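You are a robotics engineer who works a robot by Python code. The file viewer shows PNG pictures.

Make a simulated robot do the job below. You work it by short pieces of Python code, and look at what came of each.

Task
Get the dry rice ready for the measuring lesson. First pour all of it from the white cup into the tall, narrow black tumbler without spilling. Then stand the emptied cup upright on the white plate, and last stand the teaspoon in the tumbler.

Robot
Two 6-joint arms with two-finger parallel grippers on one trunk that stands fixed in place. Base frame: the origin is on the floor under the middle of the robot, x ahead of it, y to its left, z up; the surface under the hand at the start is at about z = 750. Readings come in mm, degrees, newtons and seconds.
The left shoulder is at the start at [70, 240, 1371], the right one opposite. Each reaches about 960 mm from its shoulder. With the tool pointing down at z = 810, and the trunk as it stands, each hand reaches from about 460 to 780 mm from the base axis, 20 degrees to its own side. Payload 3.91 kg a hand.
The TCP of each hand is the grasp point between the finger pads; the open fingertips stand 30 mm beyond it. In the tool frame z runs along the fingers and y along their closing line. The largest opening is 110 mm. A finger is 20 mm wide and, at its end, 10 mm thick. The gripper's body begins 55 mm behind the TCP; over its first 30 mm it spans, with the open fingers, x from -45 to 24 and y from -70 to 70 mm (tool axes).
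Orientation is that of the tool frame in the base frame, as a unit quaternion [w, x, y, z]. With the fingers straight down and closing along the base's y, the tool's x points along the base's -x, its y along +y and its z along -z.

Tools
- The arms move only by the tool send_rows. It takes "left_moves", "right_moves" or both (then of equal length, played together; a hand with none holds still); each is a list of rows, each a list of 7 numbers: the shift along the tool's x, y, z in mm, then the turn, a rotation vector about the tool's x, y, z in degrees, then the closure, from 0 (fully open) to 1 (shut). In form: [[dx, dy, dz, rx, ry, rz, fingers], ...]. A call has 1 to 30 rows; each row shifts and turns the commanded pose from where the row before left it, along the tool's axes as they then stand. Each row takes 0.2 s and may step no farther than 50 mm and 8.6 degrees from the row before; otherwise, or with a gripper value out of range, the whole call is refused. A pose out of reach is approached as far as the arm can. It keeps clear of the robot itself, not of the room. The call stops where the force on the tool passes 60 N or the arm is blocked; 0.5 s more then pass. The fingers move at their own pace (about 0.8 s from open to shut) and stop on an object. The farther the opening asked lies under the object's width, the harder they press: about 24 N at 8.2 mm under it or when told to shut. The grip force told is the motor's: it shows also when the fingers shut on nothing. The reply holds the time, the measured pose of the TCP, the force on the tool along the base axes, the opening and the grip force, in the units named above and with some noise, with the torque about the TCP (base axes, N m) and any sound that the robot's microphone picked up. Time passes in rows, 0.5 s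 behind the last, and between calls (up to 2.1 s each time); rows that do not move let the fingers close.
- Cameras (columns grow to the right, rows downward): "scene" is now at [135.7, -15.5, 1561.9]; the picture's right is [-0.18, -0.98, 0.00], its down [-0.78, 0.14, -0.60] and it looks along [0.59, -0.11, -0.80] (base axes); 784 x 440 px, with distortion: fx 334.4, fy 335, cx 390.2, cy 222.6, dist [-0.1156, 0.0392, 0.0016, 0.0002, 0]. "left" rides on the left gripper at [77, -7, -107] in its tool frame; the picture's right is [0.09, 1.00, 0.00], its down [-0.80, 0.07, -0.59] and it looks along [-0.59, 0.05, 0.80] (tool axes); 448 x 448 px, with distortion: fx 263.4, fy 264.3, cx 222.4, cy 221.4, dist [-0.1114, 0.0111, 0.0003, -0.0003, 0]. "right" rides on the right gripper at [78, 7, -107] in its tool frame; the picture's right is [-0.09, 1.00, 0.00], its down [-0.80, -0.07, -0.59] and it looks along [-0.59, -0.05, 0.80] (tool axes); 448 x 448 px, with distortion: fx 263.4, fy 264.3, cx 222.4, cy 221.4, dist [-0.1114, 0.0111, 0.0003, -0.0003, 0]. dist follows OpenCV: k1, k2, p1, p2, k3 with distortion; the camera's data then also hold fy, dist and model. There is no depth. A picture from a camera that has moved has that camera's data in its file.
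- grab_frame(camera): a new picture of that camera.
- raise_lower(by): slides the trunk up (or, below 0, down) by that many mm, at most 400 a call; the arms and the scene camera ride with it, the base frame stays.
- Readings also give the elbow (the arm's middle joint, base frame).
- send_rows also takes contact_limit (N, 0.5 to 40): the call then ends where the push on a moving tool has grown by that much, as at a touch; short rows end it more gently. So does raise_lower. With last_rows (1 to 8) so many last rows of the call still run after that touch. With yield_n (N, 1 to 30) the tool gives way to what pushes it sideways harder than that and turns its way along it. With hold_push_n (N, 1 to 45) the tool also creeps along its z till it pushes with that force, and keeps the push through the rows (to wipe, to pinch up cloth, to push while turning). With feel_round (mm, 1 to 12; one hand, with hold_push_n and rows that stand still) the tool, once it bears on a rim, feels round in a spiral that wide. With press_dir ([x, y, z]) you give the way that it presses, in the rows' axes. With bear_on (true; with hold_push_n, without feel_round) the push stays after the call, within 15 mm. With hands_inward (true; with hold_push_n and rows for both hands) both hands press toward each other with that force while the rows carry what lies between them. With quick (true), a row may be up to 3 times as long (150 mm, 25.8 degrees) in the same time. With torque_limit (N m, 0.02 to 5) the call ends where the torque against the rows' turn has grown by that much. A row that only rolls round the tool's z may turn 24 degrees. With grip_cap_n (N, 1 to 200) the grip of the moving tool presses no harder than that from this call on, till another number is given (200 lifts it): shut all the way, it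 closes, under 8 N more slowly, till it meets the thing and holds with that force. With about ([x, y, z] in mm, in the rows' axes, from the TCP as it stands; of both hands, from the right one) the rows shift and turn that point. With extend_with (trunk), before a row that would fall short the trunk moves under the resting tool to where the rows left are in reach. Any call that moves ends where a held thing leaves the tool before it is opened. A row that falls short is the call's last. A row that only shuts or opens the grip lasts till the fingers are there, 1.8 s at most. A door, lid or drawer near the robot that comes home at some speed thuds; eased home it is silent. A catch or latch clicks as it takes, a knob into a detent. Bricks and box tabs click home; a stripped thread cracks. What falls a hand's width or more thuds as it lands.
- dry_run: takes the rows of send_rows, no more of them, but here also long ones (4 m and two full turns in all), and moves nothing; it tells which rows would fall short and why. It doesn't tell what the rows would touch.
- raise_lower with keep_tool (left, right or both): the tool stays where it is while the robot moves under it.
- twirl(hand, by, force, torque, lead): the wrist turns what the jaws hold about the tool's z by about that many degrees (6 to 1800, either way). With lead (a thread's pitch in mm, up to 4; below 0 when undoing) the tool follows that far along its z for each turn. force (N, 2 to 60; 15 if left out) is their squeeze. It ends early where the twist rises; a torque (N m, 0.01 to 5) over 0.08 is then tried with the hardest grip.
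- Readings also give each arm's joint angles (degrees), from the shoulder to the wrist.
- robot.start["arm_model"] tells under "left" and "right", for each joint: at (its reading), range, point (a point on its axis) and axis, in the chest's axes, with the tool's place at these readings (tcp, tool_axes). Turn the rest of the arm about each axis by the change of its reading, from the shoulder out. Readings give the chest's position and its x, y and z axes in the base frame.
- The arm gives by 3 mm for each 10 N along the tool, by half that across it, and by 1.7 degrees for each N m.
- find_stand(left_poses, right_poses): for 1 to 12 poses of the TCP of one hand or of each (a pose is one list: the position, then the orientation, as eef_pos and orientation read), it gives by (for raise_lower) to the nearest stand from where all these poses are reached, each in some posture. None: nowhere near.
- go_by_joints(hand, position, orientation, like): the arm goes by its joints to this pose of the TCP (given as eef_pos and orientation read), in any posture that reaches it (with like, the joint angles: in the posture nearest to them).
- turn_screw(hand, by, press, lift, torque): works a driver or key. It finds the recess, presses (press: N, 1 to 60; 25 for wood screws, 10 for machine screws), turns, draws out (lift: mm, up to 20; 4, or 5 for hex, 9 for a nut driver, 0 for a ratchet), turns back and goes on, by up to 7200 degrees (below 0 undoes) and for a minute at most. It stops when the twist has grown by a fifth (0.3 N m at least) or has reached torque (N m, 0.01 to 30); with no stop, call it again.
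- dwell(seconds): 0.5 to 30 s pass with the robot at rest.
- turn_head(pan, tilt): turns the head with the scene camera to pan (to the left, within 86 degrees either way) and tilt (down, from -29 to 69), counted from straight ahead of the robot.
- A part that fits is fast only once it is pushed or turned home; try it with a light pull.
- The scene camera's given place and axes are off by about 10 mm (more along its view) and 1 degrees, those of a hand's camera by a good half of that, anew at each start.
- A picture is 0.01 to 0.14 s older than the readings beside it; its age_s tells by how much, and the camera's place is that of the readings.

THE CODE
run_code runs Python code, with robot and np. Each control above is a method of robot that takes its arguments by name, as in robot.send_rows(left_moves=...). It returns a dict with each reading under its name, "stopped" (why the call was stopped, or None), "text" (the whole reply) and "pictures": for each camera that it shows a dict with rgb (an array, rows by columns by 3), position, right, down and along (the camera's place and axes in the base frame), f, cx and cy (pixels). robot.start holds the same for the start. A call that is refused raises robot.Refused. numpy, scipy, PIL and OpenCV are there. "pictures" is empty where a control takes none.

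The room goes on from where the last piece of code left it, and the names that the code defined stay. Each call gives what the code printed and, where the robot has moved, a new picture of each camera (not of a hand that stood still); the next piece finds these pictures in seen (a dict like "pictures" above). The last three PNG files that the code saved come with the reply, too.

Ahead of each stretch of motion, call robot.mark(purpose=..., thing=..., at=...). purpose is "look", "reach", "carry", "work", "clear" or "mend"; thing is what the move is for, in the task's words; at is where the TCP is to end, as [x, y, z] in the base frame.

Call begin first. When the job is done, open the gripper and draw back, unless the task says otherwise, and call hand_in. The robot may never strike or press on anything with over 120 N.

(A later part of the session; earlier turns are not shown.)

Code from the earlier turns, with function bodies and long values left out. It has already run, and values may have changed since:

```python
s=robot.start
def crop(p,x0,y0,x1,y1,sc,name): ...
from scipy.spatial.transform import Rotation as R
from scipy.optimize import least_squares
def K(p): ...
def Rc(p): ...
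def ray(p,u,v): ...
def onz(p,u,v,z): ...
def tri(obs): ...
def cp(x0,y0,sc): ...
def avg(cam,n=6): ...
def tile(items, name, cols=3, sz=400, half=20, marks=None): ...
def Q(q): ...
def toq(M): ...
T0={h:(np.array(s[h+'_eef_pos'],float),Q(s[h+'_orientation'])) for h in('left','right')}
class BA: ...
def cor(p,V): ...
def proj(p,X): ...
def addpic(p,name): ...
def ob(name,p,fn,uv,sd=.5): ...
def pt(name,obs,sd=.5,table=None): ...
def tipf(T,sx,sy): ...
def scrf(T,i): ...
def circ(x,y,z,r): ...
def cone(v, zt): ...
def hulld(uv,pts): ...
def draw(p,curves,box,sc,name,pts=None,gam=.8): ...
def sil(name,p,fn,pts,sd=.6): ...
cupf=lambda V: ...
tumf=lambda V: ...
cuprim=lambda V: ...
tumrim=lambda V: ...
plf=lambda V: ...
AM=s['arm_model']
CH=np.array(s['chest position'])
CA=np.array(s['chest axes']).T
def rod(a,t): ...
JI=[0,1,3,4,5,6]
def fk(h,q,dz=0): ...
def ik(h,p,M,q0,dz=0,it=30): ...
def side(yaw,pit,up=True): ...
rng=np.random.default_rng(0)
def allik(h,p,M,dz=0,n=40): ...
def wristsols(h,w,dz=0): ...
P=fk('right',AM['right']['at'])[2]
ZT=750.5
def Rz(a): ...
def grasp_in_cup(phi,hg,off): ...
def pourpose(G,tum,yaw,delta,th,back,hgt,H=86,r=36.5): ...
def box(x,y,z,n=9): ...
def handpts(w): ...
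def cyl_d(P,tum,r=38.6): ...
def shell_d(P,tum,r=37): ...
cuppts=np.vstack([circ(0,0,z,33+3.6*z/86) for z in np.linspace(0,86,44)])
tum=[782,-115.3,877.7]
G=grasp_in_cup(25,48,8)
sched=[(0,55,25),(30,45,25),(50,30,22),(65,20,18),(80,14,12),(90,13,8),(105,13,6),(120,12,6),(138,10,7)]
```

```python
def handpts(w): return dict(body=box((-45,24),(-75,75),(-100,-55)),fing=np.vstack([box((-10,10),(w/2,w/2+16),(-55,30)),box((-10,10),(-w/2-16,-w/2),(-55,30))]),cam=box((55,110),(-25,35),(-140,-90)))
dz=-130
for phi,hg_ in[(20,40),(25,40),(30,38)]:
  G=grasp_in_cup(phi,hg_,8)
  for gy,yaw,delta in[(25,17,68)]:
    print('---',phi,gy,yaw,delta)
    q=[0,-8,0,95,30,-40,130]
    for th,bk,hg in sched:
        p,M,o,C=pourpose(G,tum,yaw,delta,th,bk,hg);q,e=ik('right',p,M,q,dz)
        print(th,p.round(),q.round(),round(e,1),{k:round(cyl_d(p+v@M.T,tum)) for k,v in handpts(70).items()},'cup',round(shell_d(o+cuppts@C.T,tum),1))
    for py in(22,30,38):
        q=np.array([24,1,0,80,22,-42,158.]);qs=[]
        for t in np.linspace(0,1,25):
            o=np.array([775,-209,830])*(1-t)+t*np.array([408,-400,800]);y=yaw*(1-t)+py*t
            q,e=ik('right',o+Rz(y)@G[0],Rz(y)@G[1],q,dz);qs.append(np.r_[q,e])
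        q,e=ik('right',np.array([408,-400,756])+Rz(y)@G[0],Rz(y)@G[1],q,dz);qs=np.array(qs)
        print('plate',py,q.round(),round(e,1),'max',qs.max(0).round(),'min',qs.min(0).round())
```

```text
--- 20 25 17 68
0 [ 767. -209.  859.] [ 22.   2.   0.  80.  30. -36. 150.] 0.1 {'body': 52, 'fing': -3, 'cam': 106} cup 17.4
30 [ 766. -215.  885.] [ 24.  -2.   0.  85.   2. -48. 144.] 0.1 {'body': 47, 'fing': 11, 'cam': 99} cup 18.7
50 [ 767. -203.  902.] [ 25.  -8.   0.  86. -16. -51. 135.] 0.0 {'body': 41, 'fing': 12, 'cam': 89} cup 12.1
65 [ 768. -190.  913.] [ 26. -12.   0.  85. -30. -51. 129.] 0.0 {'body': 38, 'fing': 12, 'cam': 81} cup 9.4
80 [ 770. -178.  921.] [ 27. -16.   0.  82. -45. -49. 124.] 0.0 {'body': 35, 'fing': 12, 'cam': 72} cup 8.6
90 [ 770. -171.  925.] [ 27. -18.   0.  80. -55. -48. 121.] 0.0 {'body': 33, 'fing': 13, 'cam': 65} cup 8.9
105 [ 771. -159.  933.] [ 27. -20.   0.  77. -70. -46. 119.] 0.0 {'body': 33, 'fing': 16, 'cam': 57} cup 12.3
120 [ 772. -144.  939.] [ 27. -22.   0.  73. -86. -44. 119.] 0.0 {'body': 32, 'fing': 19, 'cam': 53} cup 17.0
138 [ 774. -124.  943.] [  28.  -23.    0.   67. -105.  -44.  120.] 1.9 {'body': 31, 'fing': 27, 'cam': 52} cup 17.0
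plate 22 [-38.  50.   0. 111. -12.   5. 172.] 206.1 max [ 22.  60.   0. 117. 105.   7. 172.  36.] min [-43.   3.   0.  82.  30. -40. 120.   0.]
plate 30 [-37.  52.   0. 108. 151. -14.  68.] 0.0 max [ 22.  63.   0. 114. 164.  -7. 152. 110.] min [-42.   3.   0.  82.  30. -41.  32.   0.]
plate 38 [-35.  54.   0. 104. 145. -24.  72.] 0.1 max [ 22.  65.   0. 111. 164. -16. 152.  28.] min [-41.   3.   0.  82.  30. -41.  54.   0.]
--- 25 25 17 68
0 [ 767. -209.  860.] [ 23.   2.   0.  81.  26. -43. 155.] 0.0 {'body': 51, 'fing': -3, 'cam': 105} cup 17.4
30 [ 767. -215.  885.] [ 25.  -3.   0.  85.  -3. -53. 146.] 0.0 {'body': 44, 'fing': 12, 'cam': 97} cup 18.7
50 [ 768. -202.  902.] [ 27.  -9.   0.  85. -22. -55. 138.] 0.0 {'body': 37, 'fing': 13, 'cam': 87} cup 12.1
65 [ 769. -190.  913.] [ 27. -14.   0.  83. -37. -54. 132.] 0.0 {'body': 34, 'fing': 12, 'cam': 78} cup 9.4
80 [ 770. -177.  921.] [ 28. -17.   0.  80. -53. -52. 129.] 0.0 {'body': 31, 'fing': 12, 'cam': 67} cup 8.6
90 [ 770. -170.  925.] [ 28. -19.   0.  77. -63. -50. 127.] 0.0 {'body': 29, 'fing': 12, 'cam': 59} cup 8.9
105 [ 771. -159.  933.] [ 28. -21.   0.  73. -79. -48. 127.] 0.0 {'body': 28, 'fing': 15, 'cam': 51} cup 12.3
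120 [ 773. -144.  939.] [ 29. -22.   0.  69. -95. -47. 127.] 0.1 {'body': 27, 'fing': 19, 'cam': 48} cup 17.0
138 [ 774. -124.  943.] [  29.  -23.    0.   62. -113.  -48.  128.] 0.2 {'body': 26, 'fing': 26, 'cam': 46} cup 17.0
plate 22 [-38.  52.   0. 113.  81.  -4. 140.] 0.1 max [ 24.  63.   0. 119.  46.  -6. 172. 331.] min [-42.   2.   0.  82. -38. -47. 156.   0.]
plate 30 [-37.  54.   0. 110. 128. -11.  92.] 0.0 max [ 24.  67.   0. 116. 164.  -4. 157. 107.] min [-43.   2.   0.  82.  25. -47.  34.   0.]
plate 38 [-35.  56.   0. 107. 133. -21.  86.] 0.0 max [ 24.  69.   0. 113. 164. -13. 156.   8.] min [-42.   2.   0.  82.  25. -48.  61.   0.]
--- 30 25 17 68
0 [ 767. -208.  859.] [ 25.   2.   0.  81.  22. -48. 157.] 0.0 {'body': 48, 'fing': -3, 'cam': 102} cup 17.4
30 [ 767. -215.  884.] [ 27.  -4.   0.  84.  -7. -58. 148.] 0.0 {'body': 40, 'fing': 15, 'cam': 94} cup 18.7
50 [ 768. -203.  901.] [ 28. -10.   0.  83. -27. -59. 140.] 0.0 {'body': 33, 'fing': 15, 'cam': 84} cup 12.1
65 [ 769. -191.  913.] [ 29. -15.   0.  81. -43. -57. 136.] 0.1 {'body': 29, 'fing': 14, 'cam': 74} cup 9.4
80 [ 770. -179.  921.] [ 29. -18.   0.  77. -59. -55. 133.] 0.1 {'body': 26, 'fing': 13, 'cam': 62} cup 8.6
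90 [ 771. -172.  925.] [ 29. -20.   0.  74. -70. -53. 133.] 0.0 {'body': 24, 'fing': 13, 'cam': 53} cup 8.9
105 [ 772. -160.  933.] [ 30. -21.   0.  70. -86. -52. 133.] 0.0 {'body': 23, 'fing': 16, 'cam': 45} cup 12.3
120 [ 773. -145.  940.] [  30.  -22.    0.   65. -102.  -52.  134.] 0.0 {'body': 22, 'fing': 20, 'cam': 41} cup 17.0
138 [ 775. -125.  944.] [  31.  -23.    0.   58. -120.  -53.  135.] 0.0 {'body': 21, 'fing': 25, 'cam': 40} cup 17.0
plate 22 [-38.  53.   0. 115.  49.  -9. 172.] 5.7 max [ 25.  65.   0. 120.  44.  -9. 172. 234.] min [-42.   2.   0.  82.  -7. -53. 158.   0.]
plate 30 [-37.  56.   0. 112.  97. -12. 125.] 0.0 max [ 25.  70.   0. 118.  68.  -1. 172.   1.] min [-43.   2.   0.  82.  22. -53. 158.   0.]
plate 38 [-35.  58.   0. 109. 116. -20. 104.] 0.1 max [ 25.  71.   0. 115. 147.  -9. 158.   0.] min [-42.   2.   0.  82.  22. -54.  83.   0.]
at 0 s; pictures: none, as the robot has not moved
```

```python
for dz in(-90,-120):
 for phi,hg_ in[(27,40),(33,40)]:
  G=grasp_in_cup(phi,hg_,8)
  print('---',dz,phi)
  p,M,o,C=pourpose(G,tum,20,66,138,10,7);print('pour end',ik('right',p,M,[31,-23,0,58,-120,-53,135],dz))
  for py in(35,42,50):
    for pw in(1,.6):
        q=np.array([24,1,0,80,22,-42,158.]);qs=[]
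        for t in np.linspace(0,1,25):
            o=np.array([760,-230,810])*(1-t)+t*np.array([410,-398,790]);y=20+(py-20)*t**pw
            q,e=ik('right',o+Rz(y)@G[0],Rz(y)@G[1],q,dz);qs.append(np.r_[q,e])
        q,e=ik('right',np.array([410,-398,756])+Rz(y)@G[0],Rz(y)@G[1],q,dz);qs=np.array(qs)
        print('plate',py,pw,q.round(),round(e,1),'max',qs.max(0).round(),'min',qs.min(0).round())
    for bk,up in[(0,90),(40,70)]:
        q2,e=ik('right',np.array([410,-398,756+up])+Rz(y)@(G[0]-[bk,0,0]),Rz(y)@G[1],q,dz);print('   retreat',bk,up,q2.round(),round(e,1))
```

```text
--- -90 27
pour end (array([  30.64,  -21.8 ,    0.  ,   53.97, -118.12,  -52.42,  136.29]), np.float64(0.009067773101360383))
plate 35 1 [-32.  48.   0. 103. 116. -23.  96.] 0.1 max [ 21.  54.   0. 108. 120. -18. 147.   0.] min [-35.   5.   0.  77.  35. -43.  98.   0.]
plate 35 0.6 [-32.  48.   0. 103. 116. -23.  96.] 0.1 max [ 21.  54.   0. 108. 120. -18. 147.   0.] min [-35.   5.   0.  77.  35. -45.  98.   0.]
   retreat 0 90 [-43.  71.   0. 116. 164.  -7.  54.] 44.2
   retreat 40 70 [-52.  76.   0. 110. 164. -18.  19.] 175.1
plate 42 1 [-29.  49.   0. 100. 120. -31.  91.] 0.1 max [ 21.  55.   0. 105. 125. -26. 147.   0.] min [-33.   5.   0.  77.  35. -44.  92.   0.]
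plate 42 0.6 [-29.  49.   0. 100. 120. -31.  91.] 0.1 max [ 21.  55.   0. 105. 125. -26. 147.   0.] min [-33.   5.   0.  77.  35. -46.  92.   0.]
   retreat 0 90 [-41.  72.   0. 113. 158. -15.  70.] 0.1
   retreat 40 70 [-50.  77.   0. 108. 164. -21.  38.] 100.8
plate 50 1 [-26.  49.   0.  97. 120. -41.  88.] 0.1 max [ 21.  55.   0. 102. 125. -36. 147.   0.] min [-29.   5.   0.  77.  35. -46.  89.   0.]
plate 50 0.6 [-26.  49.   0.  97. 120. -41.  88.] 0.1 max [ 21.  55.   0. 102. 125. -36. 147.   0.] min [-29.   5.   0.  77.  35. -49.  89.   0.]
   retreat 0 90 [-37.  70.   0. 109. 146. -26.  79.] 0.2
   retreat 40 70 [-44.  74.   0. 105. 164. -29.  58.] 10.3
--- -90 33
pour end (array([  33.65,  -21.37,    0.  ,   46.48, -124.24,  -59.95,  143.36]), np.float64(0.11219315419206582))
plate 35 1 [-31.  49.   0. 106.  97. -23. 117.] 0.1 max [ 23.  57.   0. 111.  97. -19. 151.   0.] min [-34.   5.   0.  77.  29. -51. 123.   0.]
plate 35 0.6 [-31.  49.   0. 106.  97. -23. 117.] 0.1 max [ 23.  57.   0. 111.  97. -19. 151.   0.] min [-34.   5.   0.  77.  29. -52. 123.   0.]
   retreat 0 90 [-44.  76.   0. 118. 124.  -2. 110.] 0.2
   retreat 40 70 [-54.  82.   0. 111. 164. -14.   8.] 226.7
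plate 42 1 [-29.  50.   0. 103. 105. -30. 106.] 0.1 max [ 23.  57.   0. 108. 108. -25. 151.   0.] min [-33.   5.   0.  77.  29. -51. 109.   0.]
plate 42 0.6 [-29.  50.   0. 103. 105. -30. 106.] 0.1 max [ 23.  57.   0. 108. 108. -25. 151.   0.] min [-33.   5.   0.  77.  29. -53. 109.   0.]
   retreat 0 90 [-42.  76.   0. 115. 140. -11.  91.] 0.2
   retreat 40 70 [-53.  84.   0. 110. 164. -17.  30.] 141.3
plate 50 1 [-26.  51.   0. 100. 109. -39.  99.] 0.1 max [ 23.  57.   0. 105. 113. -35. 151.   0.] min [-29.   5.   0.  77.  29. -52. 101.   0.]
plate 50 0.6 [-26.  51.   0. 100. 109. -39.  99.] 0.1 max [ 23.  57.   0. 105. 113. -35. 151.   0.] min [-29.   5.   0.  77.  29. -55. 101.   0.]
   retreat 0 90 [-38.  74.   0. 112. 134. -23.  92.] 0.0
   retreat 40 70 [-48.  81.   0. 108. 164. -22.  58.] 22.4
--- -120 27
pour end (array([  30.24,  -22.77,    0.  ,   59.11, -115.49,  -50.63,  130.63]), np.float64(0.0019246535598555449))
plate 35 1 [-34.  54.   0. 108. 120. -18.  98.] 0.0 max [ 22.  62.   0. 112. 132. -12. 150.   0.] min [-39.   6.   0.  81.  32. -47.  92.   0.]
plate 35 0.6 [-34.  54.   0. 108. 120. -18.  98.] 0.0 max [ 22.  62.   0. 112. 132. -12. 150.   0.] min [-39.   6.   0.  81.  32. -48.  92.   0.]
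   retreat 0 90 [-51.  85.   0. 112. 164. -19.  -2.] 280.9
   retreat 40 70 [-63.  91.   0. 102. 164. -37.   4.] 270.9
plate 42 1 [-32.  54.   0. 105. 124. -27.  92.] 0.0 max [ 22.  63.   0. 109. 135. -20. 150.   0.] min [-36.   6.   0.  81.  32. -47.  88.   0.]
plate 42 0.6 [-32.  54.   0. 105. 124. -27.  92.] 0.0 max [ 22.  63.   0. 109. 135. -20. 150.   0.] min [-36.   6.   0.  81.  32. -49.  88.   0.]
   retreat 0 90 [-51.  88.   0. 111. 164. -21.  23.] 187.9
   retreat 40 70 [-58.  89.   0. 105. 164. -31.  21.] 167.1
plate 50 1 [-29.  54.   0. 101. 124. -37.  89.] 0.0 max [ 22.  62.   0. 106. 132. -31. 150.   0.] min [-33.   6.   0.  81.  32. -48.  87.   0.]
plate 50 0.6 [-29.  54.   0. 101. 124. -37.  89.] 0.0 max [ 22.  62.   0. 106. 132. -31. 150.   0.] min [-33.   6.   0.  81.  32. -51.  87.   0.]
   retreat 0 90 [-48.  87.   0. 111. 164. -24.  42.] 105.9
   retreat 40 70 [-55.  90.   0. 105. 164. -31.  32.] 115.1
--- -120 33
pour end (array([  32.74,  -22.33,    0.  ,   52.49, -122.44,  -57.41,  138.08]), np.float64(0.006901928440271114))
plate 35 1 [-34.  56.   0. 110.  97. -19. 122.] 0.0 max [ 24.  65.   0. 115.  98. -12. 154.   0.] min [-38.   5.   0.  81.  27. -54. 128.   0.]
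plate 35 0.6 [-34.  56.   0. 110.  97. -19. 122.] 0.0 max [ 24.  65.   0. 115.  98. -12. 154.   0.] min [-38.   5.   0.  81.  27. -55. 128.   0.]
   retreat 0 90 [-60. 102.   0. 121.  96.  25. 153.] 17.5
   retreat 40 70 [-57.  89.   0. 107. 164. -26. -22.] 367.1
plate 42 1 [-32.  56.   0. 107. 108. -26. 109.] 0.0 max [ 24.  65.   0. 112. 115. -19. 154.   0.] min [-36.   5.   0.  81.  27. -55. 109.   0.]
plate 42 0.6 [-32.  56.   0. 107. 108. -26. 109.] 0.0 max [ 24.  65.   0. 112. 115. -19. 154.   0.] min [-36.   5.   0.  81.  27. -56. 109.   0.]
   retreat 0 90 [-48.  88.   0. 115. 164. -11.  32.] 150.8
   retreat 40 70 [-52.  85.   0. 108. 164. -24.  38.] 189.4
plate 50 1 [-29.  56.   0. 104. 113. -35. 101.] 0.0 max [ 24.  65.   0. 109. 120. -29. 154.   0.] min [-33.   5.   0.  81.  27. -55. 100.   0.]
plate 50 0.6 [-29.  56.   0. 104. 113. -35. 101.] 0.0 max [ 24.  65.   0. 109. 120. -29. 154.   0.] min [-33.   5.   0.  81.  27. -58. 100.   0.]
   retreat 0 90 [-45.  87.   0. 113. 164. -19.  61.] 76.0
   retreat 40 70 [-52.  89.   0. 107. 164. -25.  45.] 47.6
at 0 s; pictures: none, as the robot has not moved
```

```python
DZ=-100
last={'r':s}
def pose(h,r=None):
    r=r or last['r'];return np.array(r[h+'_eef_pos'],float),Q(r[h+'_orientation'])
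def rep(r,h):
    last['r']=r;print('stopped',r['stopped'],'t',r['time_s'],{k[len(h)+1:]:v for k,v in r.items() if k.startswith(h)},r['chest position'])
    ex={k:v for k,v in r.items() if k not in s and not k.startswith(('left','right'))}
    if ex: print(ex)
G=grasp_in_cup(27,40,8)
pv=[505,-172,930];Mv=side(23,25)
qv,e=ik('right',np.array(pv),Mv,[0,-8,0,95,30,-40,130],DZ);print(qv,e)
robot.mark(purpose='reach',thing='white cup',at=[594.5,-117.4,794])
rep(robot.raise_lower(by=DZ),'right')
S1,R1,L1=avg('scene',3),avg('right',3),avg('left',3);T1={h:pose(h) for h in('left','right')}
try: rep(robot.go_by_joints(hand='right',position=pv,orientation=toq(Mv),like=[float(x) for x in qv]),'right')
except robot.Refused as ex: print(ex)
```

```text
[-10.03  -0.54   0.   127.09  24.89 -56.74 154.98] 0.0010222068305497398
stopped None t 2.0 {'eef_pos': [442.4, -370.6, 1075.2], 'orientation': [0.0, 0.0, 1.0, 0.001], 'ft_force': [-0.3, 0.8, 0.4], 'torque': [0.01, -0.04, -0.02], 'gripper_width': 109.9, 'finger_force': 0.1, 'joint angles': [-29.0, 143.3, 0.0, 125.2, 119.3, -36.7, 35.1], 'elbow': [247.6, -484.1, 1547.9]} [3.2, 0.5, 1270.9]
it found no way there; nothing moved
at 2 s; pictures: scene, right, left
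```

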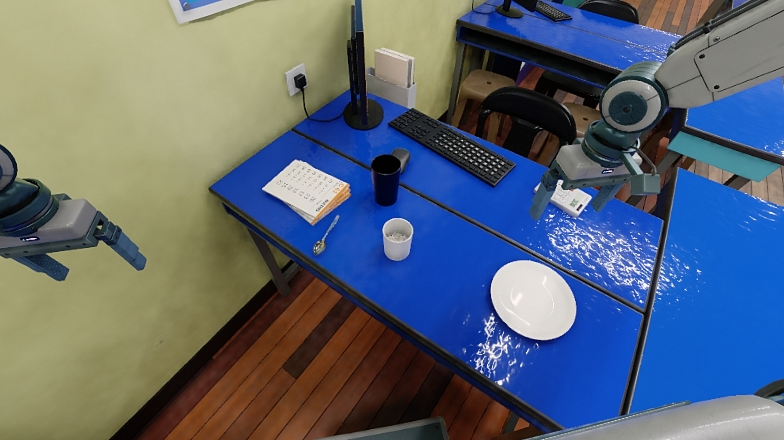

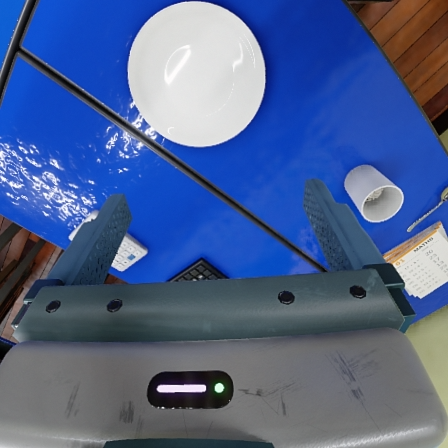

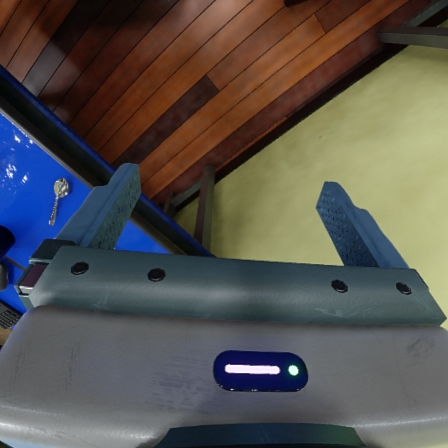

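```python
def jpath(h,qa,qb,dz):
    P=np.array([fk(h,np.array(qa)*(1-t)+t*np.array(qb),dz)[0] for t in np.linspace(0,1,21)])
    d=P[-1]-P[0];t=np.clip((P-P[0])@d/(d@d),0,1);return P,np.linalg.norm(P-P[0]-np.outer(t,d),axis=1).max(),min(P[0,2],P[-1,2])-P[:,2].min()
qa=last['r']['right_joint angles']
P,dev,sink=jpath('right',qa,qv,DZ);print(P[::2].round(),dev,sink)
def rows(p0,M0,poses,g):
    out=[]
    for i,(p,M) in enumerate(poses):
        gi=g[i] if np.ndim(g) else g
        out.append([float(x) for x in np.r_[M0.T@(np.array(p)-p0),np.degrees(R.from_matrix(M0.T@M).as_rotvec()),gi]]);p0,M0=np.array(p,float),M
    return out
p0,M0=pose('right')
print(robot.dry_run(right_moves=rows(p0,M0,[(pv,Mv)],0))['text'])
pg=np.array([601,-114.4,ZT])+Rz(25)@G[0];Mg=Rz(25)@G[1]
for p,M in[(pv,Mv),(pg,Mg),(pg-90*Mg[:,2],Mg)]+[pourpose(G,tum,17,68,*x)[:2] for x in sched[3::2]+sched[-1:]]:
    print(np.round(p),robot.find_stand(right_poses=[[float(x) for x in p]+toq(M)])['text'])
```

```text
[[ 439. -372. 1077.]
 [ 433. -389. 1057.]
 [ 429. -396. 1032.]
 [ 428. -394. 1004.]
 [ 429. -383.  976.]
 [ 435. -362.  951.]
 [ 445. -333.  931.]
 [ 457. -297.  918.]
 [ 473. -258.  913.]
 [ 489. -215.  917.]
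 [ 505. -172.  930.]] 99.18654012239591 17.182174272444286
right hand would fall short: row 1 (row 1: joint 4 at its end (1 is at the shoulder); short by 178.0 mm and 112.0 degrees; another posture of the arm reaches the last pose; with extend_with the robot looks for a place from which the rows are in reach)
[ 505 -172  930] by: 0.0
[ 595. -117.  794.] by: 0.0
[ 522. -151.  835.] by: 0.0
[ 769. -189.  913.] by: 0.0
[ 771. -170.  925.] by: -400.0
[ 773. -144.  939.] by: -600.0
[ 775. -124.  942.] by: -700.0
at 2 s; pictures: scene
```

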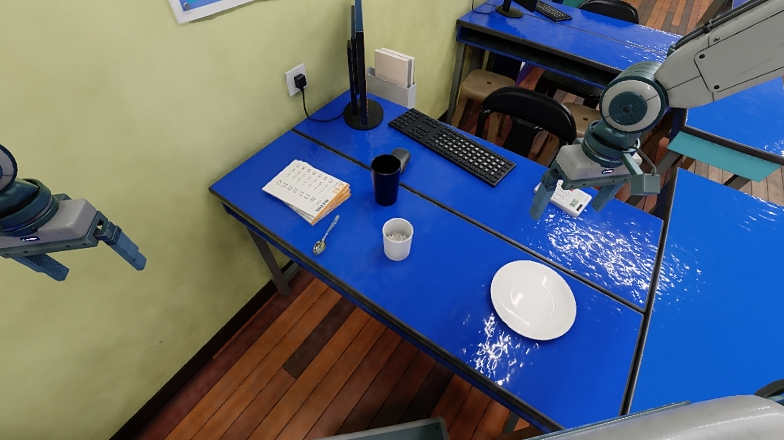

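```python
import time
def fs(h,poses):
    return robot.find_stand(**{h+'_poses':[[float(x) for x in p]+toq(M) for p,M in poses]}).get('by')
t=time.time()
for q in[[28,-10,0,70,-60,-50,127],[28,-14,0,70,-60,-50,127],[28,-16,0,70,-60,-50,127],[28,-18,0,70,-60,-50,127],[28,-10,0,62,-113,-48,128],[0,-8,0,100,27,-44,141],[0,-12,0,100,27,-44,141],[45,-18,0,45,-10,-80,100],[45,-21,0,45,-10,-80,100]]:
    p,M=fk('right',q,DZ)[:2];print(q,p.round(),fs('right',[(p,M)]),round(time.time()-t,1))
```

```text
[28, -10, 0, 70, -60, -50, 127] [ 775. -251.  884.] -100.0 0.2
[28, -14, 0, 70, -60, -50, 127] [ 774. -204.  885.] -200.0 0.3
[28, -16, 0, 70, -60, -50, 127] [ 773. -180.  886.] -300.0 0.5
[28, -18, 0, 70, -60, -50, 127] [ 772. -157.  888.] -400.0 0.6
[28, -10, 0, 62, -113, -48, 128] [ 772. -264.  942.] -200.0 0.8
[0, -8, 0, 100, 27, -44, 141] [ 602. -118.  825.] 0.0 0.9
[0, -12, 0, 100, 27, -44, 141] [602. -87. 835.] 0.0 1.1
[45, -18, 0, 45, -10, -80, 100] [744. -15. 813.] -200.0 1.2
[45, -21, 0, 45, -10, -80, 100] [735.  27. 822.] None 1.4
at 2 s; pictures: scene
```

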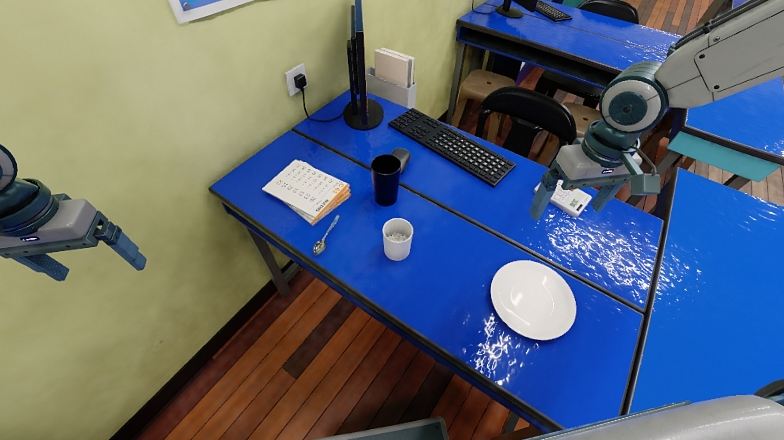

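```python
base=np.array([28,-10,0,70,-60,-50,127.])
for j,vals in[(0,[0,10,20,28,36,45,60]),(1,[-20,-15,-10,-5,0,10,30]),(3,[30,50,60,70,80,90,110]),(4,[-150,-120,-90,-60,-30,0,30,90]),(5,[-90,-70,-50,-30,-10,20,50]),(6,[-120,-60,0,60,100,127,160])]:
    o=[]
    for v in vals:
        q=base.copy();q[j]=v;p,M=fk('right',q,DZ)[:2];o.append((v,fs('right',[(p,M)])))
    print(j+1,o)
```

```text
1 [(0, -100.0), (10, -100.0), (20, -100.0), (28, -100.0), (36, -200.0), (45, -100.0), (60, 0.0)]
2 [(-20, -500.0), (-15, -300.0), (-10, -100.0), (-5, -100.0), (0, -100.0), (10, -100.0), (30, -100.0)]
4 [(30, -600.0), (50, -200.0), (60, -200.0), (70, -100.0), (80, 0.0), (90, 0.0), (110, 0.0)]
5 [(-150, -100.0), (-120, -100.0), (-90, -100.0), (-60, -100.0), (-30, -100.0), (0, -100.0), (30, -100.0), (90, -100.0)]
6 [(-90, -100.0), (-70, -100.0), (-50, -100.0), (-30, -100.0), (-10, -100.0), (20, -100.0), (50, -100.0)]
7 [(-120, -100.0), (-60, -100.0), (0, -100.0), (60, -100.0), (100, -100.0), (127, -100.0), (160, -100.0)]
at 2 s; pictures: scene
```

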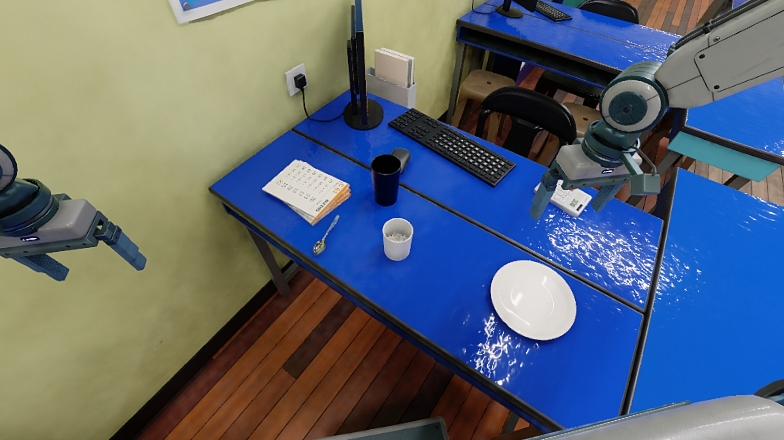

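```python
Md=side(0,90,False)
for z in(1200,1100,1000,900,800):
    print(z,[(x,fs('right',[([x,-255,z-190],Md)])) for x in(400,450,500,550,600,650,700,750)])
p0,M0=pose('right')
for x in sched[3::2]+sched[-1:]:
    p,M=pourpose(G,tum,17,68,*x)[:2]
    print(x,robot.dry_run(right_moves=rows(p0,M0,[(p,M)],0))['text'])
```

```text
1200 [(400, None), (450, None), (500, None), (550, None), (600, None), (650, None), (700, 100.0), (750, 100.0)]
1100 [(400, 100.0), (450, 100.0), (500, 100.0), (550, 100.0), (600, 100.0), (650, 100.0), (700, 0.0), (750, 0.0)]
1000 [(400, 0.0), (450, 0.0), (500, 0.0), (550, 0.0), (600, 0.0), (650, 0.0), (700, -100.0), (750, -100.0)]
900 [(400, 0.0), (450, 0.0), (500, 0.0), (550, 0.0), (600, -100.0), (650, -100.0), (700, -200.0), (750, -200.0)]
800 [(400, 0.0), (450, 0.0), (500, -100.0), (550, -100.0), (600, -200.0), (650, -200.0), (700, -300.0), (750, -300.0)]
(65, 20, 18) right hand would fall short: row 1 (row 1: joint 2 at its end (1 is at the shoulder); short by 358.0 mm and 118.0 degrees; another posture of the arm reaches the last pose; with extend_with the robot looks for a place from which the rows are in reach)
(90, 13, 8) right hand would fall short: row 1 (row 1: joint 2 at its end (1 is at the shoulder); short by 378.0 mm and 116.0 degrees; the last pose is in reach with the trunk moved by -350.0 mm; with extend_with the robot looks for a place from which the rows are in reach)
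(120, 12, 6) right hand would fall short: row 1 (row 1: joint 2 at its end (1 is at the shoulder); short by 395.0 mm and 111.0 degrees; the last pose is in reach with the trunk moved by 150.0 mm; with extend_with the robot looks for a place from which the rows are in reach)
(138, 10, 7) right hand would fall short: row 1 (row 1: joint 2 at its end (1 is at the shoulder); short by 412.0 mm and 111.0 degrees; the last pose is in reach with the trunk moved by -650.0 mm; with extend_with the robot looks for a place from which the rows are in reach)
at 2 s; pictures: scene
```

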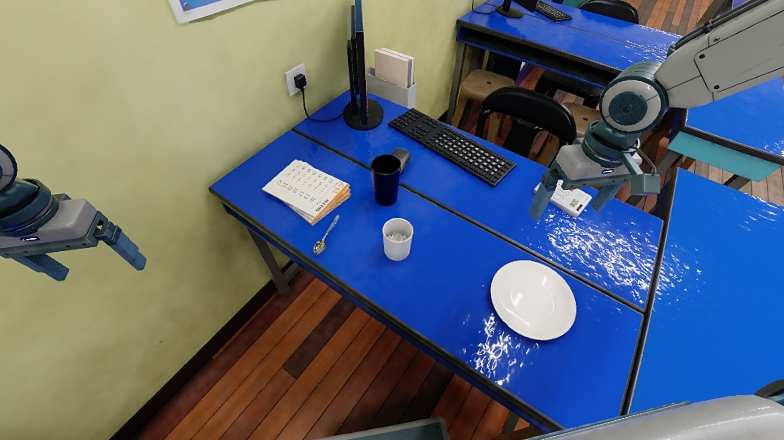

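```python
for yaw,delta in[(40,68),(46,66)]:
    q=[0,-8,0,95,40,-40,130];print('--',yaw,delta)
    for th,bk,hg in sched:
        p,M,o,C=pourpose(G,tum,yaw,delta,th,bk,hg);q,e=ik('right',p,M,q,DZ)
        print(th,p.round(),q.round(),round(e,1),fs('right',[(p,M)]))
pg=np.array([601,-114.4,ZT])+Rz(40)@G[0];Mg=Rz(40)@G[1]
for p,M in[(pg,Mg),(pg-90*Mg[:,2],Mg),([520,-190,930],side(36,27)),([520,-200,960],side(36,27))]:
    print(np.round(p),ik('right',np.array(p),M,[0,-8,0,95,40,-40,130],DZ),fs('right',[(p,M)]))
```

```text
-- 40 68
0 [ 805. -207.  860.] [ 34.   7.   0.  58.  57. -52. 119.] 0.1 -200.0
30 [ 807. -213.  886.] [ 32.   3.   0.  70.  28. -51. 116.] 0.0 -100.0
50 [ 803. -201.  902.] [ 30.  -2.   0.  75.   8. -50. 111.] 0.0 -100.0
65 [ 799. -189.  913.] [ 29.  -6.   0.  78.  -7. -46. 107.] 0.0 -100.0
80 [ 795. -177.  921.] [ 27. -10.   0.  78. -22. -41. 103.] 0.0 0.0
90 [ 793. -170.  925.] [ 26. -12.   0.  78. -33. -36. 102.] 0.0 -100.0
105 [ 789. -159.  933.] [ 25. -14.   0.  76. -51. -29. 104.] 0.0 -300.0
120 [ 785. -145.  939.] [ 24. -16.   0.  74. -76. -24. 114.] 0.0 -400.0
138 [ 779. -126.  942.] [  23.  -17.    0.   70. -115.  -22.  136.] 0.0 -500.0
-- 46 66
0 [ 811. -205.  860.] [ 38.   8.   0.  52.  62. -56. 111.] 0.0 -300.0
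30 [ 814. -211.  886.] [ 35.   4.   0.  66.  34. -54. 109.] 0.0 -200.0
50 [ 809. -199.  903.] [ 32.  -0.   0.  73.  14. -52. 104.] 0.0 -100.0
65 [ 804. -187.  914.] [ 30.  -5.   0.  76.  -0. -48. 100.] 0.0 -100.0
80 [ 799. -176.  921.] [ 28.  -9.   0.  78. -15. -42.  96.] 0.0 -100.0
90 [ 797. -169.  925.] [ 27. -11.   0.  78. -25. -37.  94.] 0.0 -100.0
105 [ 792. -158.  933.] [ 25. -13.   0.  77. -42. -29.  94.] 0.1 -200.0
120 [ 787. -145.  939.] [ 24. -16.   0.  75. -66. -22. 103.] 0.0 -400.0
138 [ 779. -126.  943.] [  22.  -17.    0.   71. -110.  -18.  130.] 0.0 -500.0
[ 596. -119.  794.] (array([  2.4 ,  -1.9 ,   0.  ,  93.55,  45.82, -50.93, 124.3 ]), np.float64(0.07426293088424205)) 0.0
[ 534. -171.  835.] (array([ -5.62,   6.88,   0.  , 107.97,  49.7 , -53.74, 131.94]), np.float64(0.0028962143397113405)) 0.0
[ 520 -190  930] (array([ -4.71,  11.92,   0.  , 122.47,  42.91, -60.74, 150.45]), np.float64(0.0014866883994984503)) 0.0
[ 520 -200  960] (array([ -2.76,  15.51,   0.  , 125.39,  43.76, -63.13, 155.54]), np.float64(0.01373286945722429)) 0.0
at 2 s; pictures: scene
```

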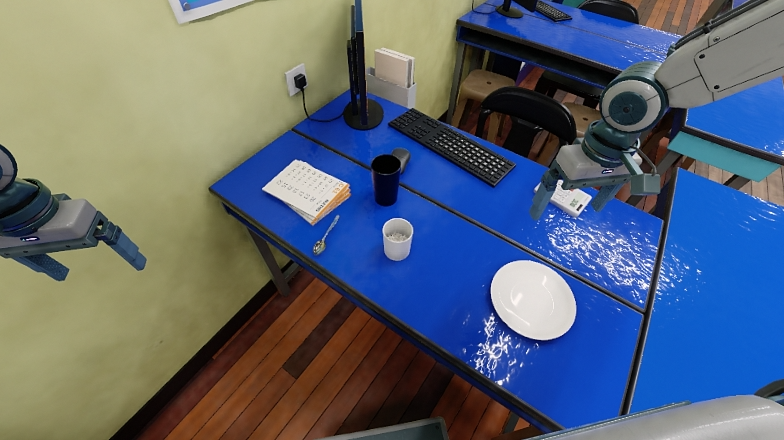

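```python
robot.mark(purpose='reach',thing='white cup',at=[595,-119,794])
for pv,Mv in[([520,-190,930],side(36,27)),([525,-200,945],side(38,25)),([530,-220,960],side(38,25))]:
    qv,e=ik('right',np.array(pv),Mv,[0,-8,0,95,40,-40,130],DZ);print(pv,qv,jpath('right',qa,qv,DZ)[1:])
    try:
        rep(robot.go_by_joints(hand='right',position=pv,orientation=toq(Mv),like=[float(x) for x in qv]),'right');break
    except robot.Refused as ex: print(ex)
```

```text
[520, -190, 930] [ -4.71  11.92   0.   122.47  42.91 -60.74 150.45] (np.float64(89.10783582207056), np.float64(7.6521694333367805))
it found no way there; nothing moved
[525, -200, 945] [ -3.51  15.98   0.   122.18  48.31 -59.12 150.38] (np.float64(81.91633445547572), np.float64(7.374319827504337))
it found no way there; nothing moved
[530, -220, 960] [ -2.26  21.23   0.   122.39  51.34 -58.13 153.48] (np.float64(73.57004358809584), np.float64(6.031891896061211))
it found no way there; nothing moved
at 2 s; pictures: scene
```

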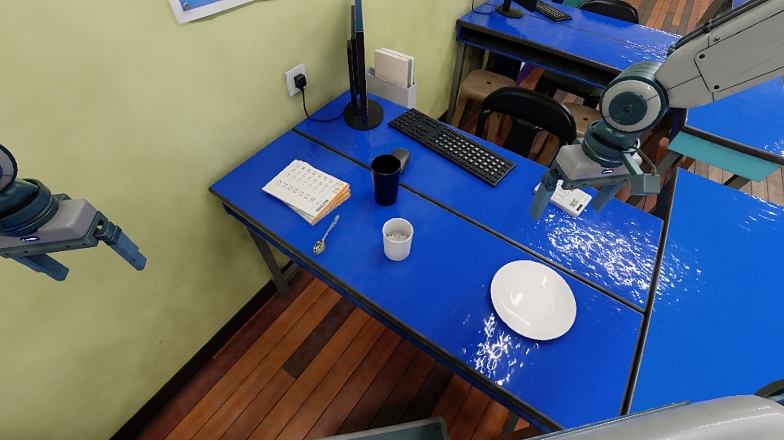

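```python
pv,Mv=[520,-190,930],side(36,27)
qv,e=ik('right',np.array(pv),Mv,[0,-8,0,95,40,-40,130],DZ)
p0,M0=pose('right');qa=np.array(last['r']['right_joint angles'])
off=p0-fk('right',qa,DZ)[0];print(off)
def jposes(h,qa,qb,n,off=np.zeros(3)):
    out=[]
    for t in np.linspace(0,1,n+1)[1:]:
        p,M=fk(h,qa*(1-t)+t*qb,DZ)[:2];out.append((p+off*(1-t),M))
    return out
ps=jposes('right',qa,qv,30,off);rw=rows(p0,M0,ps,0);A=np.array(rw);print(np.linalg.norm(A[:,:3],axis=1).max(),np.linalg.norm(A[:,3:6],axis=1).max())
print(robot.dry_run(right_moves=rw)['text'])
```

```text
[ 3.84  1.35 -1.71]
18.508542208492766 5.70343837339495
every row is in reach
at 2 s; pictures: scene
```

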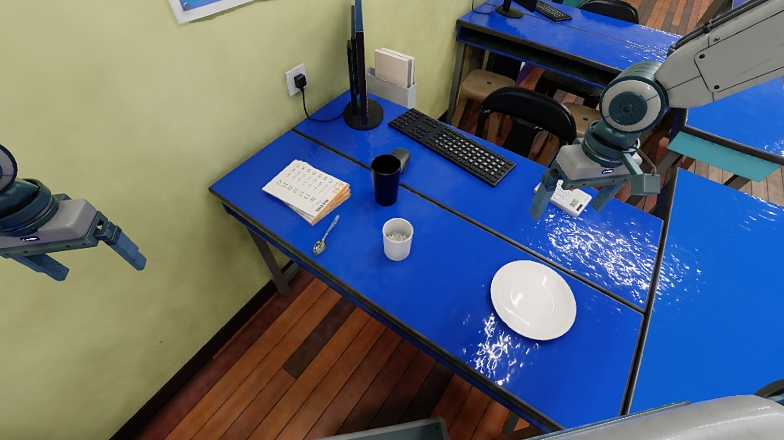

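```python
ps=jposes('right',qa,qv,12,off)
print(robot.dry_run(right_moves=rows(p0,M0,ps,0))['text'])
for yaw,delta in[(36,68),(25,68),(17,68)]:
    pg=np.array([601,-114.4,ZT])+Rz(36)@G[0];Mg=Rz(36)@G[1]
    pp=[pourpose(G,tum,yaw,delta,*x)[:2] for x in sched[1:]]
    pl_=np.array([409,-399,756])+Rz(42)@G[0];Mp=Rz(42)@G[1]
    full=ps+[(pg-70*Mg[:,2],Mg),(pg,Mg),(pg+[10,-10,50],Mg)]+pp+[pp[3],pp[0],(pg+[90,-130,60],Mg),(pl_+[0,0,40],Mp),(pl_,Mp),(pl_-80*Mp[:,2],Mp)]
    print(len(full),robot.dry_run(right_moves=rows(p0,M0,full,0))['text'])
E=np.array([fk('right',qa*(1-t)+t*qv,DZ)[2][2] for t in np.linspace(0,1,9)]);print(E.round())
```

```text
every row is in reach
29 right hand would fall short: row 21, 22, 23, 24, 29 (row 21: the arm would meet the robot's body; short by 13.0 mm and 14.0 degrees; another posture of the arm reaches the last pose; with extend_with the robot looks for a place from which the rows are in reach)
29 right hand would fall short: row 19, 20, 21, 22, 23, 24, 29 (row 19: the arm would meet the robot's body; short by 4.0 mm and 4.0 degrees; another posture of the arm reaches the last pose; with extend_with the robot looks for a place from which the rows are in reach)
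29 right hand would fall short: row 19, 20, 21, 22, 23, 24, 25, 29 (row 19: the arm would meet the robot's body; short by 14.0 mm and 14.0 degrees; another posture of the arm reaches the last pose; with extend_with the robot looks for a place from which the rows are in reach)
[[ 245. -486. 1549.]
 [ 194. -569. 1484.]
 [ 142. -625. 1396.]
 [  97. -650. 1292.]
 [  62. -642. 1181.]
 [  40. -600. 1075.]
 [  33. -530.  982.]
 [  40. -436.  911.]
 [  55. -326.  870.]]
at 2 s; pictures: scene
```

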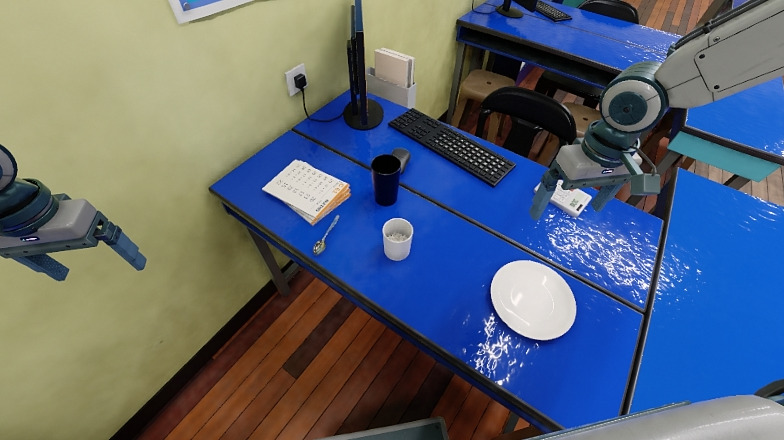

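```python
sa=np.array(sched+[(150,8,9)],float)
def sch(th): return th,np.interp(th,sa[:,0],sa[:,1]),np.interp(th,sa[:,0],sa[:,2])
HP=handpts(70)
for phi in(18,22,27):
  Gx=grasp_in_cup(phi,40,8)
  for delta in(66,74,82):
    for y0,y1 in[(38,38),(40,48),(45,56),(48,64)]:
        q=[30,0,0,70,40,-45,120];qs=[];cl=[]
        for th in range(30,151,10):
            y=np.interp(th,[30,120],[y0,y1]);p,M,o,C=pourpose(Gx,tum,y,delta,*sch(th));q,e=ik('right',p,M,q,DZ);qs.append(np.r_[q,e]);cl.append([cyl_d(p+v@M.T,tum) for v in HP.values()])
        qs=np.array(qs)
        print(phi,delta,y0,y1,'q2',qs[:,1].min().round(),'q4',qs[:,3].min().round(),'q5',qs[:,4].min().round(),qs[:,4].max().round(),'q6',qs[:,5].max().round(),'q7',qs[:,6].min().round(),qs[:,6].max().round(),'dq',np.abs(np.diff(qs[:,:7],axis=0)).max().round(),'e',qs[:,7].max().round(),'cl',np.min(cl,0).round())
```

```text
18 66 38 38 q2 -19.0 q4 70.0 q5 -108.0 39.0 q6 -21.0 q7 90.0 116.0 dq 21.0 e 0.0 cl [35. 11. 54.]
18 66 40 48 q2 -16.0 q4 69.0 q5 -94.0 42.0 q6 -10.0 q7 69.0 107.0 dq 35.0 e 0.0 cl [35. 11. 54.]
18 66 45 56 q2 -13.0 q4 64.0 q5 -20.0 48.0 q6 -3.0 q7 34.0 100.0 dq 8.0 e 0.0 cl [35. 11. 54.]
18 66 48 64 q2 -10.0 q4 61.0 q5 16.0 57.0 q6 -9.0 q7 -39.0 95.0 dq 37.0 e 0.0 cl [35. 11. 54.]
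18 74 38 38 q2 -14.0 q4 66.0 q5 -136.0 45.0 q6 -5.0 q7 72.0 151.0 dq 65.0 e 0.0 cl [29. 10. 49.]
18 74 40 48 q2 -10.0 q4 64.0 q5 13.0 97.0 q6 -7.0 q7 -77.0 100.0 dq 57.0 e 0.0 cl [29. 10. 49.]
18 74 45 56 q2 -7.0 q4 60.0 q5 30.0 91.0 q6 -15.0 q7 -67.0 92.0 dq 30.0 e 0.0 cl [29. 10. 49.]
18 74 48 64 q2 -5.0 q4 57.0 q5 41.0 92.0 q6 -23.0 q7 -65.0 88.0 dq 22.0 e 0.0 cl [29. 10. 49.]
18 82 38 38 q2 -9.0 q4 62.0 q5 29.0 117.0 q6 -9.0 q7 -93.0 95.0 dq 34.0 e 0.0 cl [23.  8. 43.]
18 82 40 48 q2 -5.0 q4 60.0 q5 44.0 107.0 q6 -20.0 q7 -78.0 91.0 dq 21.0 e 0.0 cl [23.  8. 43.]
18 82 45 56 q2 -2.0 q4 55.0 q5 55.0 105.0 q6 -28.0 q7 -73.0 84.0 dq 17.0 e 0.0 cl [23.  8. 43.]
18 82 48 64 q2 -0.0 q4 52.0 q5 61.0 106.0 q6 -35.0 q7 -71.0 80.0 dq 15.0 e 0.0 cl [23.  8. 43.]
22 66 38 38 q2 -19.0 q4 68.0 q5 -121.0 32.0 q6 -24.0 q7 98.0 129.0 dq 19.0 e 0.0 cl [30. 12. 49.]
22 66 40 48 q2 -16.0 q4 70.0 q5 -123.0 35.0 q6 -13.0 q7 81.0 134.0 dq 37.0 e 0.0 cl [30. 12. 49.]
22 66 45 56 q2 -14.0 q4 65.0 q5 -145.0 41.0 q6 -4.0 q7 56.0 160.0 dq 102.0 e 0.0 cl [30. 12. 49.]
22 66 48 64 q2 -11.0 q4 63.0 q5 8.0 98.0 q6 -6.0 q7 -80.0 100.0 dq 72.0 e 0.0 cl [30. 12. 49.]
22 74 38 38 q2 -14.0 q4 67.0 q5 -154.0 37.0 q6 -8.0 q7 87.0 169.0 dq 43.0 e 0.0 cl [25. 10. 43.]
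22 74 40 48 q2 -11.0 q4 66.0 q5 2.0 141.0 q6 -3.0 q7 -122.0 106.0 dq 93.0 e 0.0 cl [25. 10. 43.]
22 74 45 56 q2 -8.0 q4 61.0 q5 22.0 113.0 q6 -12.0 q7 -89.0 98.0 dq 39.0 e 0.0 cl [25. 10. 43.]
22 74 48 64 q2 -5.0 q4 59.0 q5 33.0 106.0 q6 -20.0 q7 -78.0 94.0 dq 26.0 e 0.0 cl [25. 10. 43.]
22 82 38 38 q2 -9.0 q4 63.0 q5 16.0 138.0 q6 -5.0 q7 -115.0 102.0 dq 62.0 e 0.0 cl [19.  7. 37.]
22 82 40 48 q2 -6.0 q4 62.0 q5 34.0 120.0 q6 -16.0 q7 -92.0 99.0 dq 28.0 e 0.0 cl [19.  7. 37.]
22 82 45 56 q2 -3.0 q4 57.0 q5 46.0 115.0 q6 -23.0 q7 -83.0 91.0 dq 21.0 e 0.0 cl [19.  7. 37.]
22 82 48 64 q2 -1.0 q4 54.0 q5 53.0 113.0 q6 -31.0 q7 -78.0 86.0 dq 18.0 e 0.0 cl [19.  7. 37.]
27 66 38 38 q2 -19.0 q4 64.0 q5 -133.0 24.0 q6 -28.0 q7 107.0 141.0 dq 18.0 e 0.0 cl [25. 12. 40.]
27 66 40 48 q2 -17.0 q4 69.0 q5 -141.0 27.0 q6 -16.0 q7 93.0 152.0 dq 30.0 e 0.0 cl [25. 12. 40.]
27 66 45 56 q2 -14.0 q4 67.0 q5 -162.0 33.0 q6 -7.0 q7 74.0 172.0 dq 58.0 e 13.0 cl [25. 12. 40.]
27 66 48 64 q2 -11.0 q4 64.0 q5 -3.0 151.0 q6 -2.0 q7 -134.0 106.0 dq 102.0 e 0.0 cl [25. 12. 40.]
27 74 38 38 q2 -15.0 q4 68.0 q5 -160.0 29.0 q6 -13.0 q7 100.0 172.0 dq 31.0 e 10.0 cl [19.  9. 35.]
27 74 40 48 q2 -12.0 q4 67.0 q5 -164.0 31.0 q6 -2.0 q7 71.0 172.0 dq 86.0 e 72.0 cl [19.  9. 35.]
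27 74 45 56 q2 -9.0 q4 63.0 q5 10.0 138.0 q6 -7.0 q7 -115.0 105.0 dq 54.0 e 0.0 cl [19.  9. 35.]
27 74 48 64 q2 -6.0 q4 60.0 q5 23.0 123.0 q6 -16.0 q7 -96.0 101.0 dq 32.0 e 0.0 cl [19.  9. 35.]
27 82 38 38 q2 -10.0 q4 65.0 q5 -24.0 34.0 q6 21.0 q7 47.0 110.0 dq 19.0 e 0.0 cl [14.  6. 29.]
27 82 40 48 q2 -6.0 q4 63.0 q5 21.0 136.0 q6 -10.0 q7 -107.0 107.0 dq 43.0 e 0.0 cl [14.  6. 29.]
27 82 45 56 q2 -4.0 q4 59.0 q5 34.0 127.0 q6 -18.0 q7 -95.0 99.0 dq 27.0 e 0.0 cl [14.  6. 29.]
27 82 48 64 q2 -2.0 q4 56.0 q5 42.0 123.0 q6 -25.0 q7 -87.0 94.0 dq 22.0 e 0.0 cl [14.  6. 29.]
at 2 s; pictures: none, as the robot has not moved
```

```python
G=grasp_in_cup(23,41,12);DEL=74
yawf=lambda th:np.interp(th,[20,80],[44,66])
q=[30,0,0,70,40,-45,120]
for th in range(20,151,10):
    p,M,o,C=pourpose(G,tum,yawf(th),DEL,*sch(th));q,e=ik('right',p,M,q,DZ);print(th,p.round(),q.round(),round(e),np.round([cyl_d(p+v@M.T,tum) for v in HP.values()]))
pv,Mv=[520,-192,930],side(38,25)
qv,e=ik('right',np.array(pv),Mv,[0,-8,0,95,40,-40,130],DZ)
ps=jposes('right',qa,qv,12,off)
pg=np.array([601,-114.4,ZT])+Rz(40)@G[0];Mg=Rz(40)@G[1]
pp=[pourpose(G,tum,yawf(t),DEL,*sch(t))[:2] for t in(30,50,65,80,100,120,135,150)]
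for py in(45,52):
  pl_=np.array([409,-399,756])+Rz(py)@G[0];Mp=Rz(py)@G[1]
  q,e=ik('right',pl_,Mp,[-30,50,0,100,120,-30,90],DZ);print(q,ik('right',pl_-80*Mp[:,2],Mp,q,DZ),fk('right',q,DZ)[2][2])
  full=ps+[(pg-70*Mg[:,2],Mg),(pg,Mg),(pg+[10,-10,50],Mg)]+pp+[pp[3],pp[0],(pg+[90,-130,60],Mg),(pl_+[0,0,35],Mp),(pl_,Mp),(pl_-80*Mp[:,2],Mp)]
  print(len(full),robot.dry_run(right_moves=rows(p0,M0,full,0))['text'])
```

```text
20 [ 819. -208.  878.] [ 35.   6.   0.  60.  51. -49. 104.] 0 [43.  8. 99.]
30 [ 825. -205.  888.] [ 36.   5.   0.  61.  48. -49.  97.] 0 [40. 12. 96.]
40 [ 828. -198.  896.] [ 36.   4.   0.  62.  45. -48.  88.] 0 [37. 12. 91.]
50 [ 828. -189.  904.] [ 36.   3.   0.  64.  43. -47.  80.] 0 [35. 11. 86.]
60 [ 827. -180.  911.] [ 35.   2.   0.  65.  42. -46.  70.] 0 [33. 10. 80.]
70 [ 825. -171.  917.] [ 34.   1.   0.  67.  43. -43.  59.] 0 [31.  9. 73.]
80 [ 822. -162.  922.] [ 33.   1.   0.  68.  46. -41.  46.] 0 [29.  9. 67.]
90 [ 816. -158.  925.] [ 30.  -0.   0.  70.  46. -36.  36.] 0 [28. 10. 60.]
100 [ 810. -153.  930.] [ 29.  -1.   0.  72.  48. -31.  25.] 0 [28. 12. 55.]
110 [ 804. -147.  935.] [ 27.  -2.   0.  73.  54. -27.  10.] 0 [27. 13. 52.]
120 [ 796. -141.  938.] [ 25.  -3.   0.  73.  63. -23.  -8.] 0 [27. 16. 50.]
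130 [ 788. -134.  940.] [ 24.  -4.   0.  73.  78. -22. -32.] 0 [26. 20. 50.]
140 [ 779. -127.  941.] [ 23.  -4.   0.  72.  94. -22. -57.] 0 [26. 24. 49.]
150 [ 771. -120.  941.] [ 22.  -5.   0.  71. 108. -25. -80.] 0 [26. 27. 45.]
[-29.99  50.56   0.    98.81 131.26 -34.34  80.39] (array([-48.59,  70.31,   0.  , 100.09, 164.  , -33.59,  42.78]), np.float64(61.639713239387234)) [ -44.64 -557.73 1035.72]
29 right hand would fall short: row 29 (row 29: joint 4 at its end (1 is at the shoulder); short by 22.0 mm and 0.0 degrees; another posture of the arm reaches the last pose; with extend_with the robot looks for a place from which the rows are in reach)
[-26.8   50.49   0.    95.65 128.91 -43.31  80.11] (array([-42.73,  68.23,   0.  ,  96.33, 164.  , -40.95,  54.64]), np.float64(0.6271312108401884)) [ -31.56 -557.41 1029.46]
29 every row is in reach
at 2 s; pictures: scene
```

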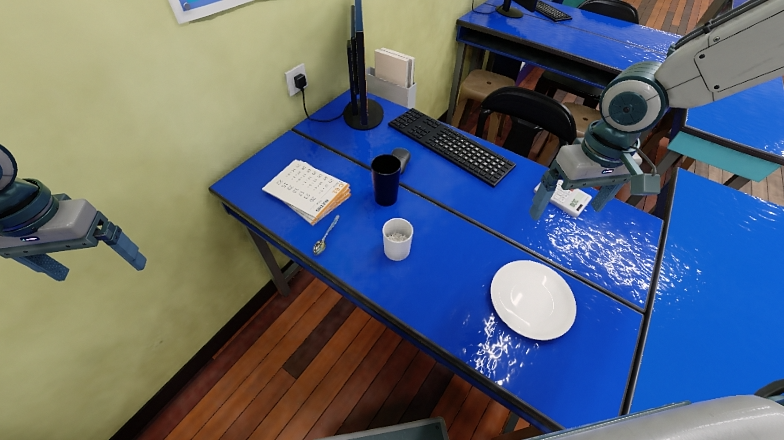

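```python
def ease(n,a=.2):
    t=(np.arange(n)+.5)/n;v=np.minimum(1,np.minimum(t,1-t)/a+.15);return np.cumsum(v)/v.sum()
def jposes(h,qa,qb,n,off=np.zeros(3)):
    out=[]
    for t in ease(n):
        p,M=fk(h,qa*(1-t)+t*qb,DZ)[:2];out.append((p+off*(1-t),M))
    return out
def go(h,poses,g,dry=True,start=None,**kw):
    p0,M0=start or pose(h);rw=rows(p0,M0,poses,g);A=np.array(rw)
    print('rows',len(rw),'max step',np.linalg.norm(A[:,:3],axis=1).max().round(1),np.linalg.norm(A[:,3:6],axis=1).max().round(1))
    if dry:
        t=robot.dry_run(**{h+'_moves':rw})['text']
        if 'every row' not in t: raise RuntimeError(t)
    r=robot.send_rows(**{h+'_moves':rw},**kw);rep(r,h);p,M=pose(h)
    print('err',p-poses[-1][0],np.degrees(R.from_matrix(M@poses[-1][1].T).as_rotvec()));return r
robot.mark(purpose='reach',thing='white cup',at=[float(x) for x in pg])
r=go('right',jposes('right',qa,qv,27,off),0)
S2,R2=avg('scene',3),avg('right',4);T2=pose('right')
crop(R2,0,0,448,448,2.5,'a.png')
```

```text
rows 27 max step 21.6 7.1
stopped None t 8.5 {'eef_pos': [519.9, -191.7, 930.4], 'orientation': [-0.174, 0.798, 0.276, 0.506], 'ft_force': [0.7, -0.1, 0.4], 'torque': [0.01, -0.02, 0.03], 'gripper_width': 109.9, 'finger_force': 0.1, 'joint angles': [-5.5, 14.4, 0.0, 122.1, 47.6, -58.2, 148.3], 'elbow': [52.5, -343.0, 873.1], "joints allow a turn about the tool's z of": [20.0, -320.0]} [3.8, 0.2, 1271.3]
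err [-0.1  0.3  0.4] [-0.24  0.16  0.1 ]
at 9 s; pictures: scene, right, a.png
```

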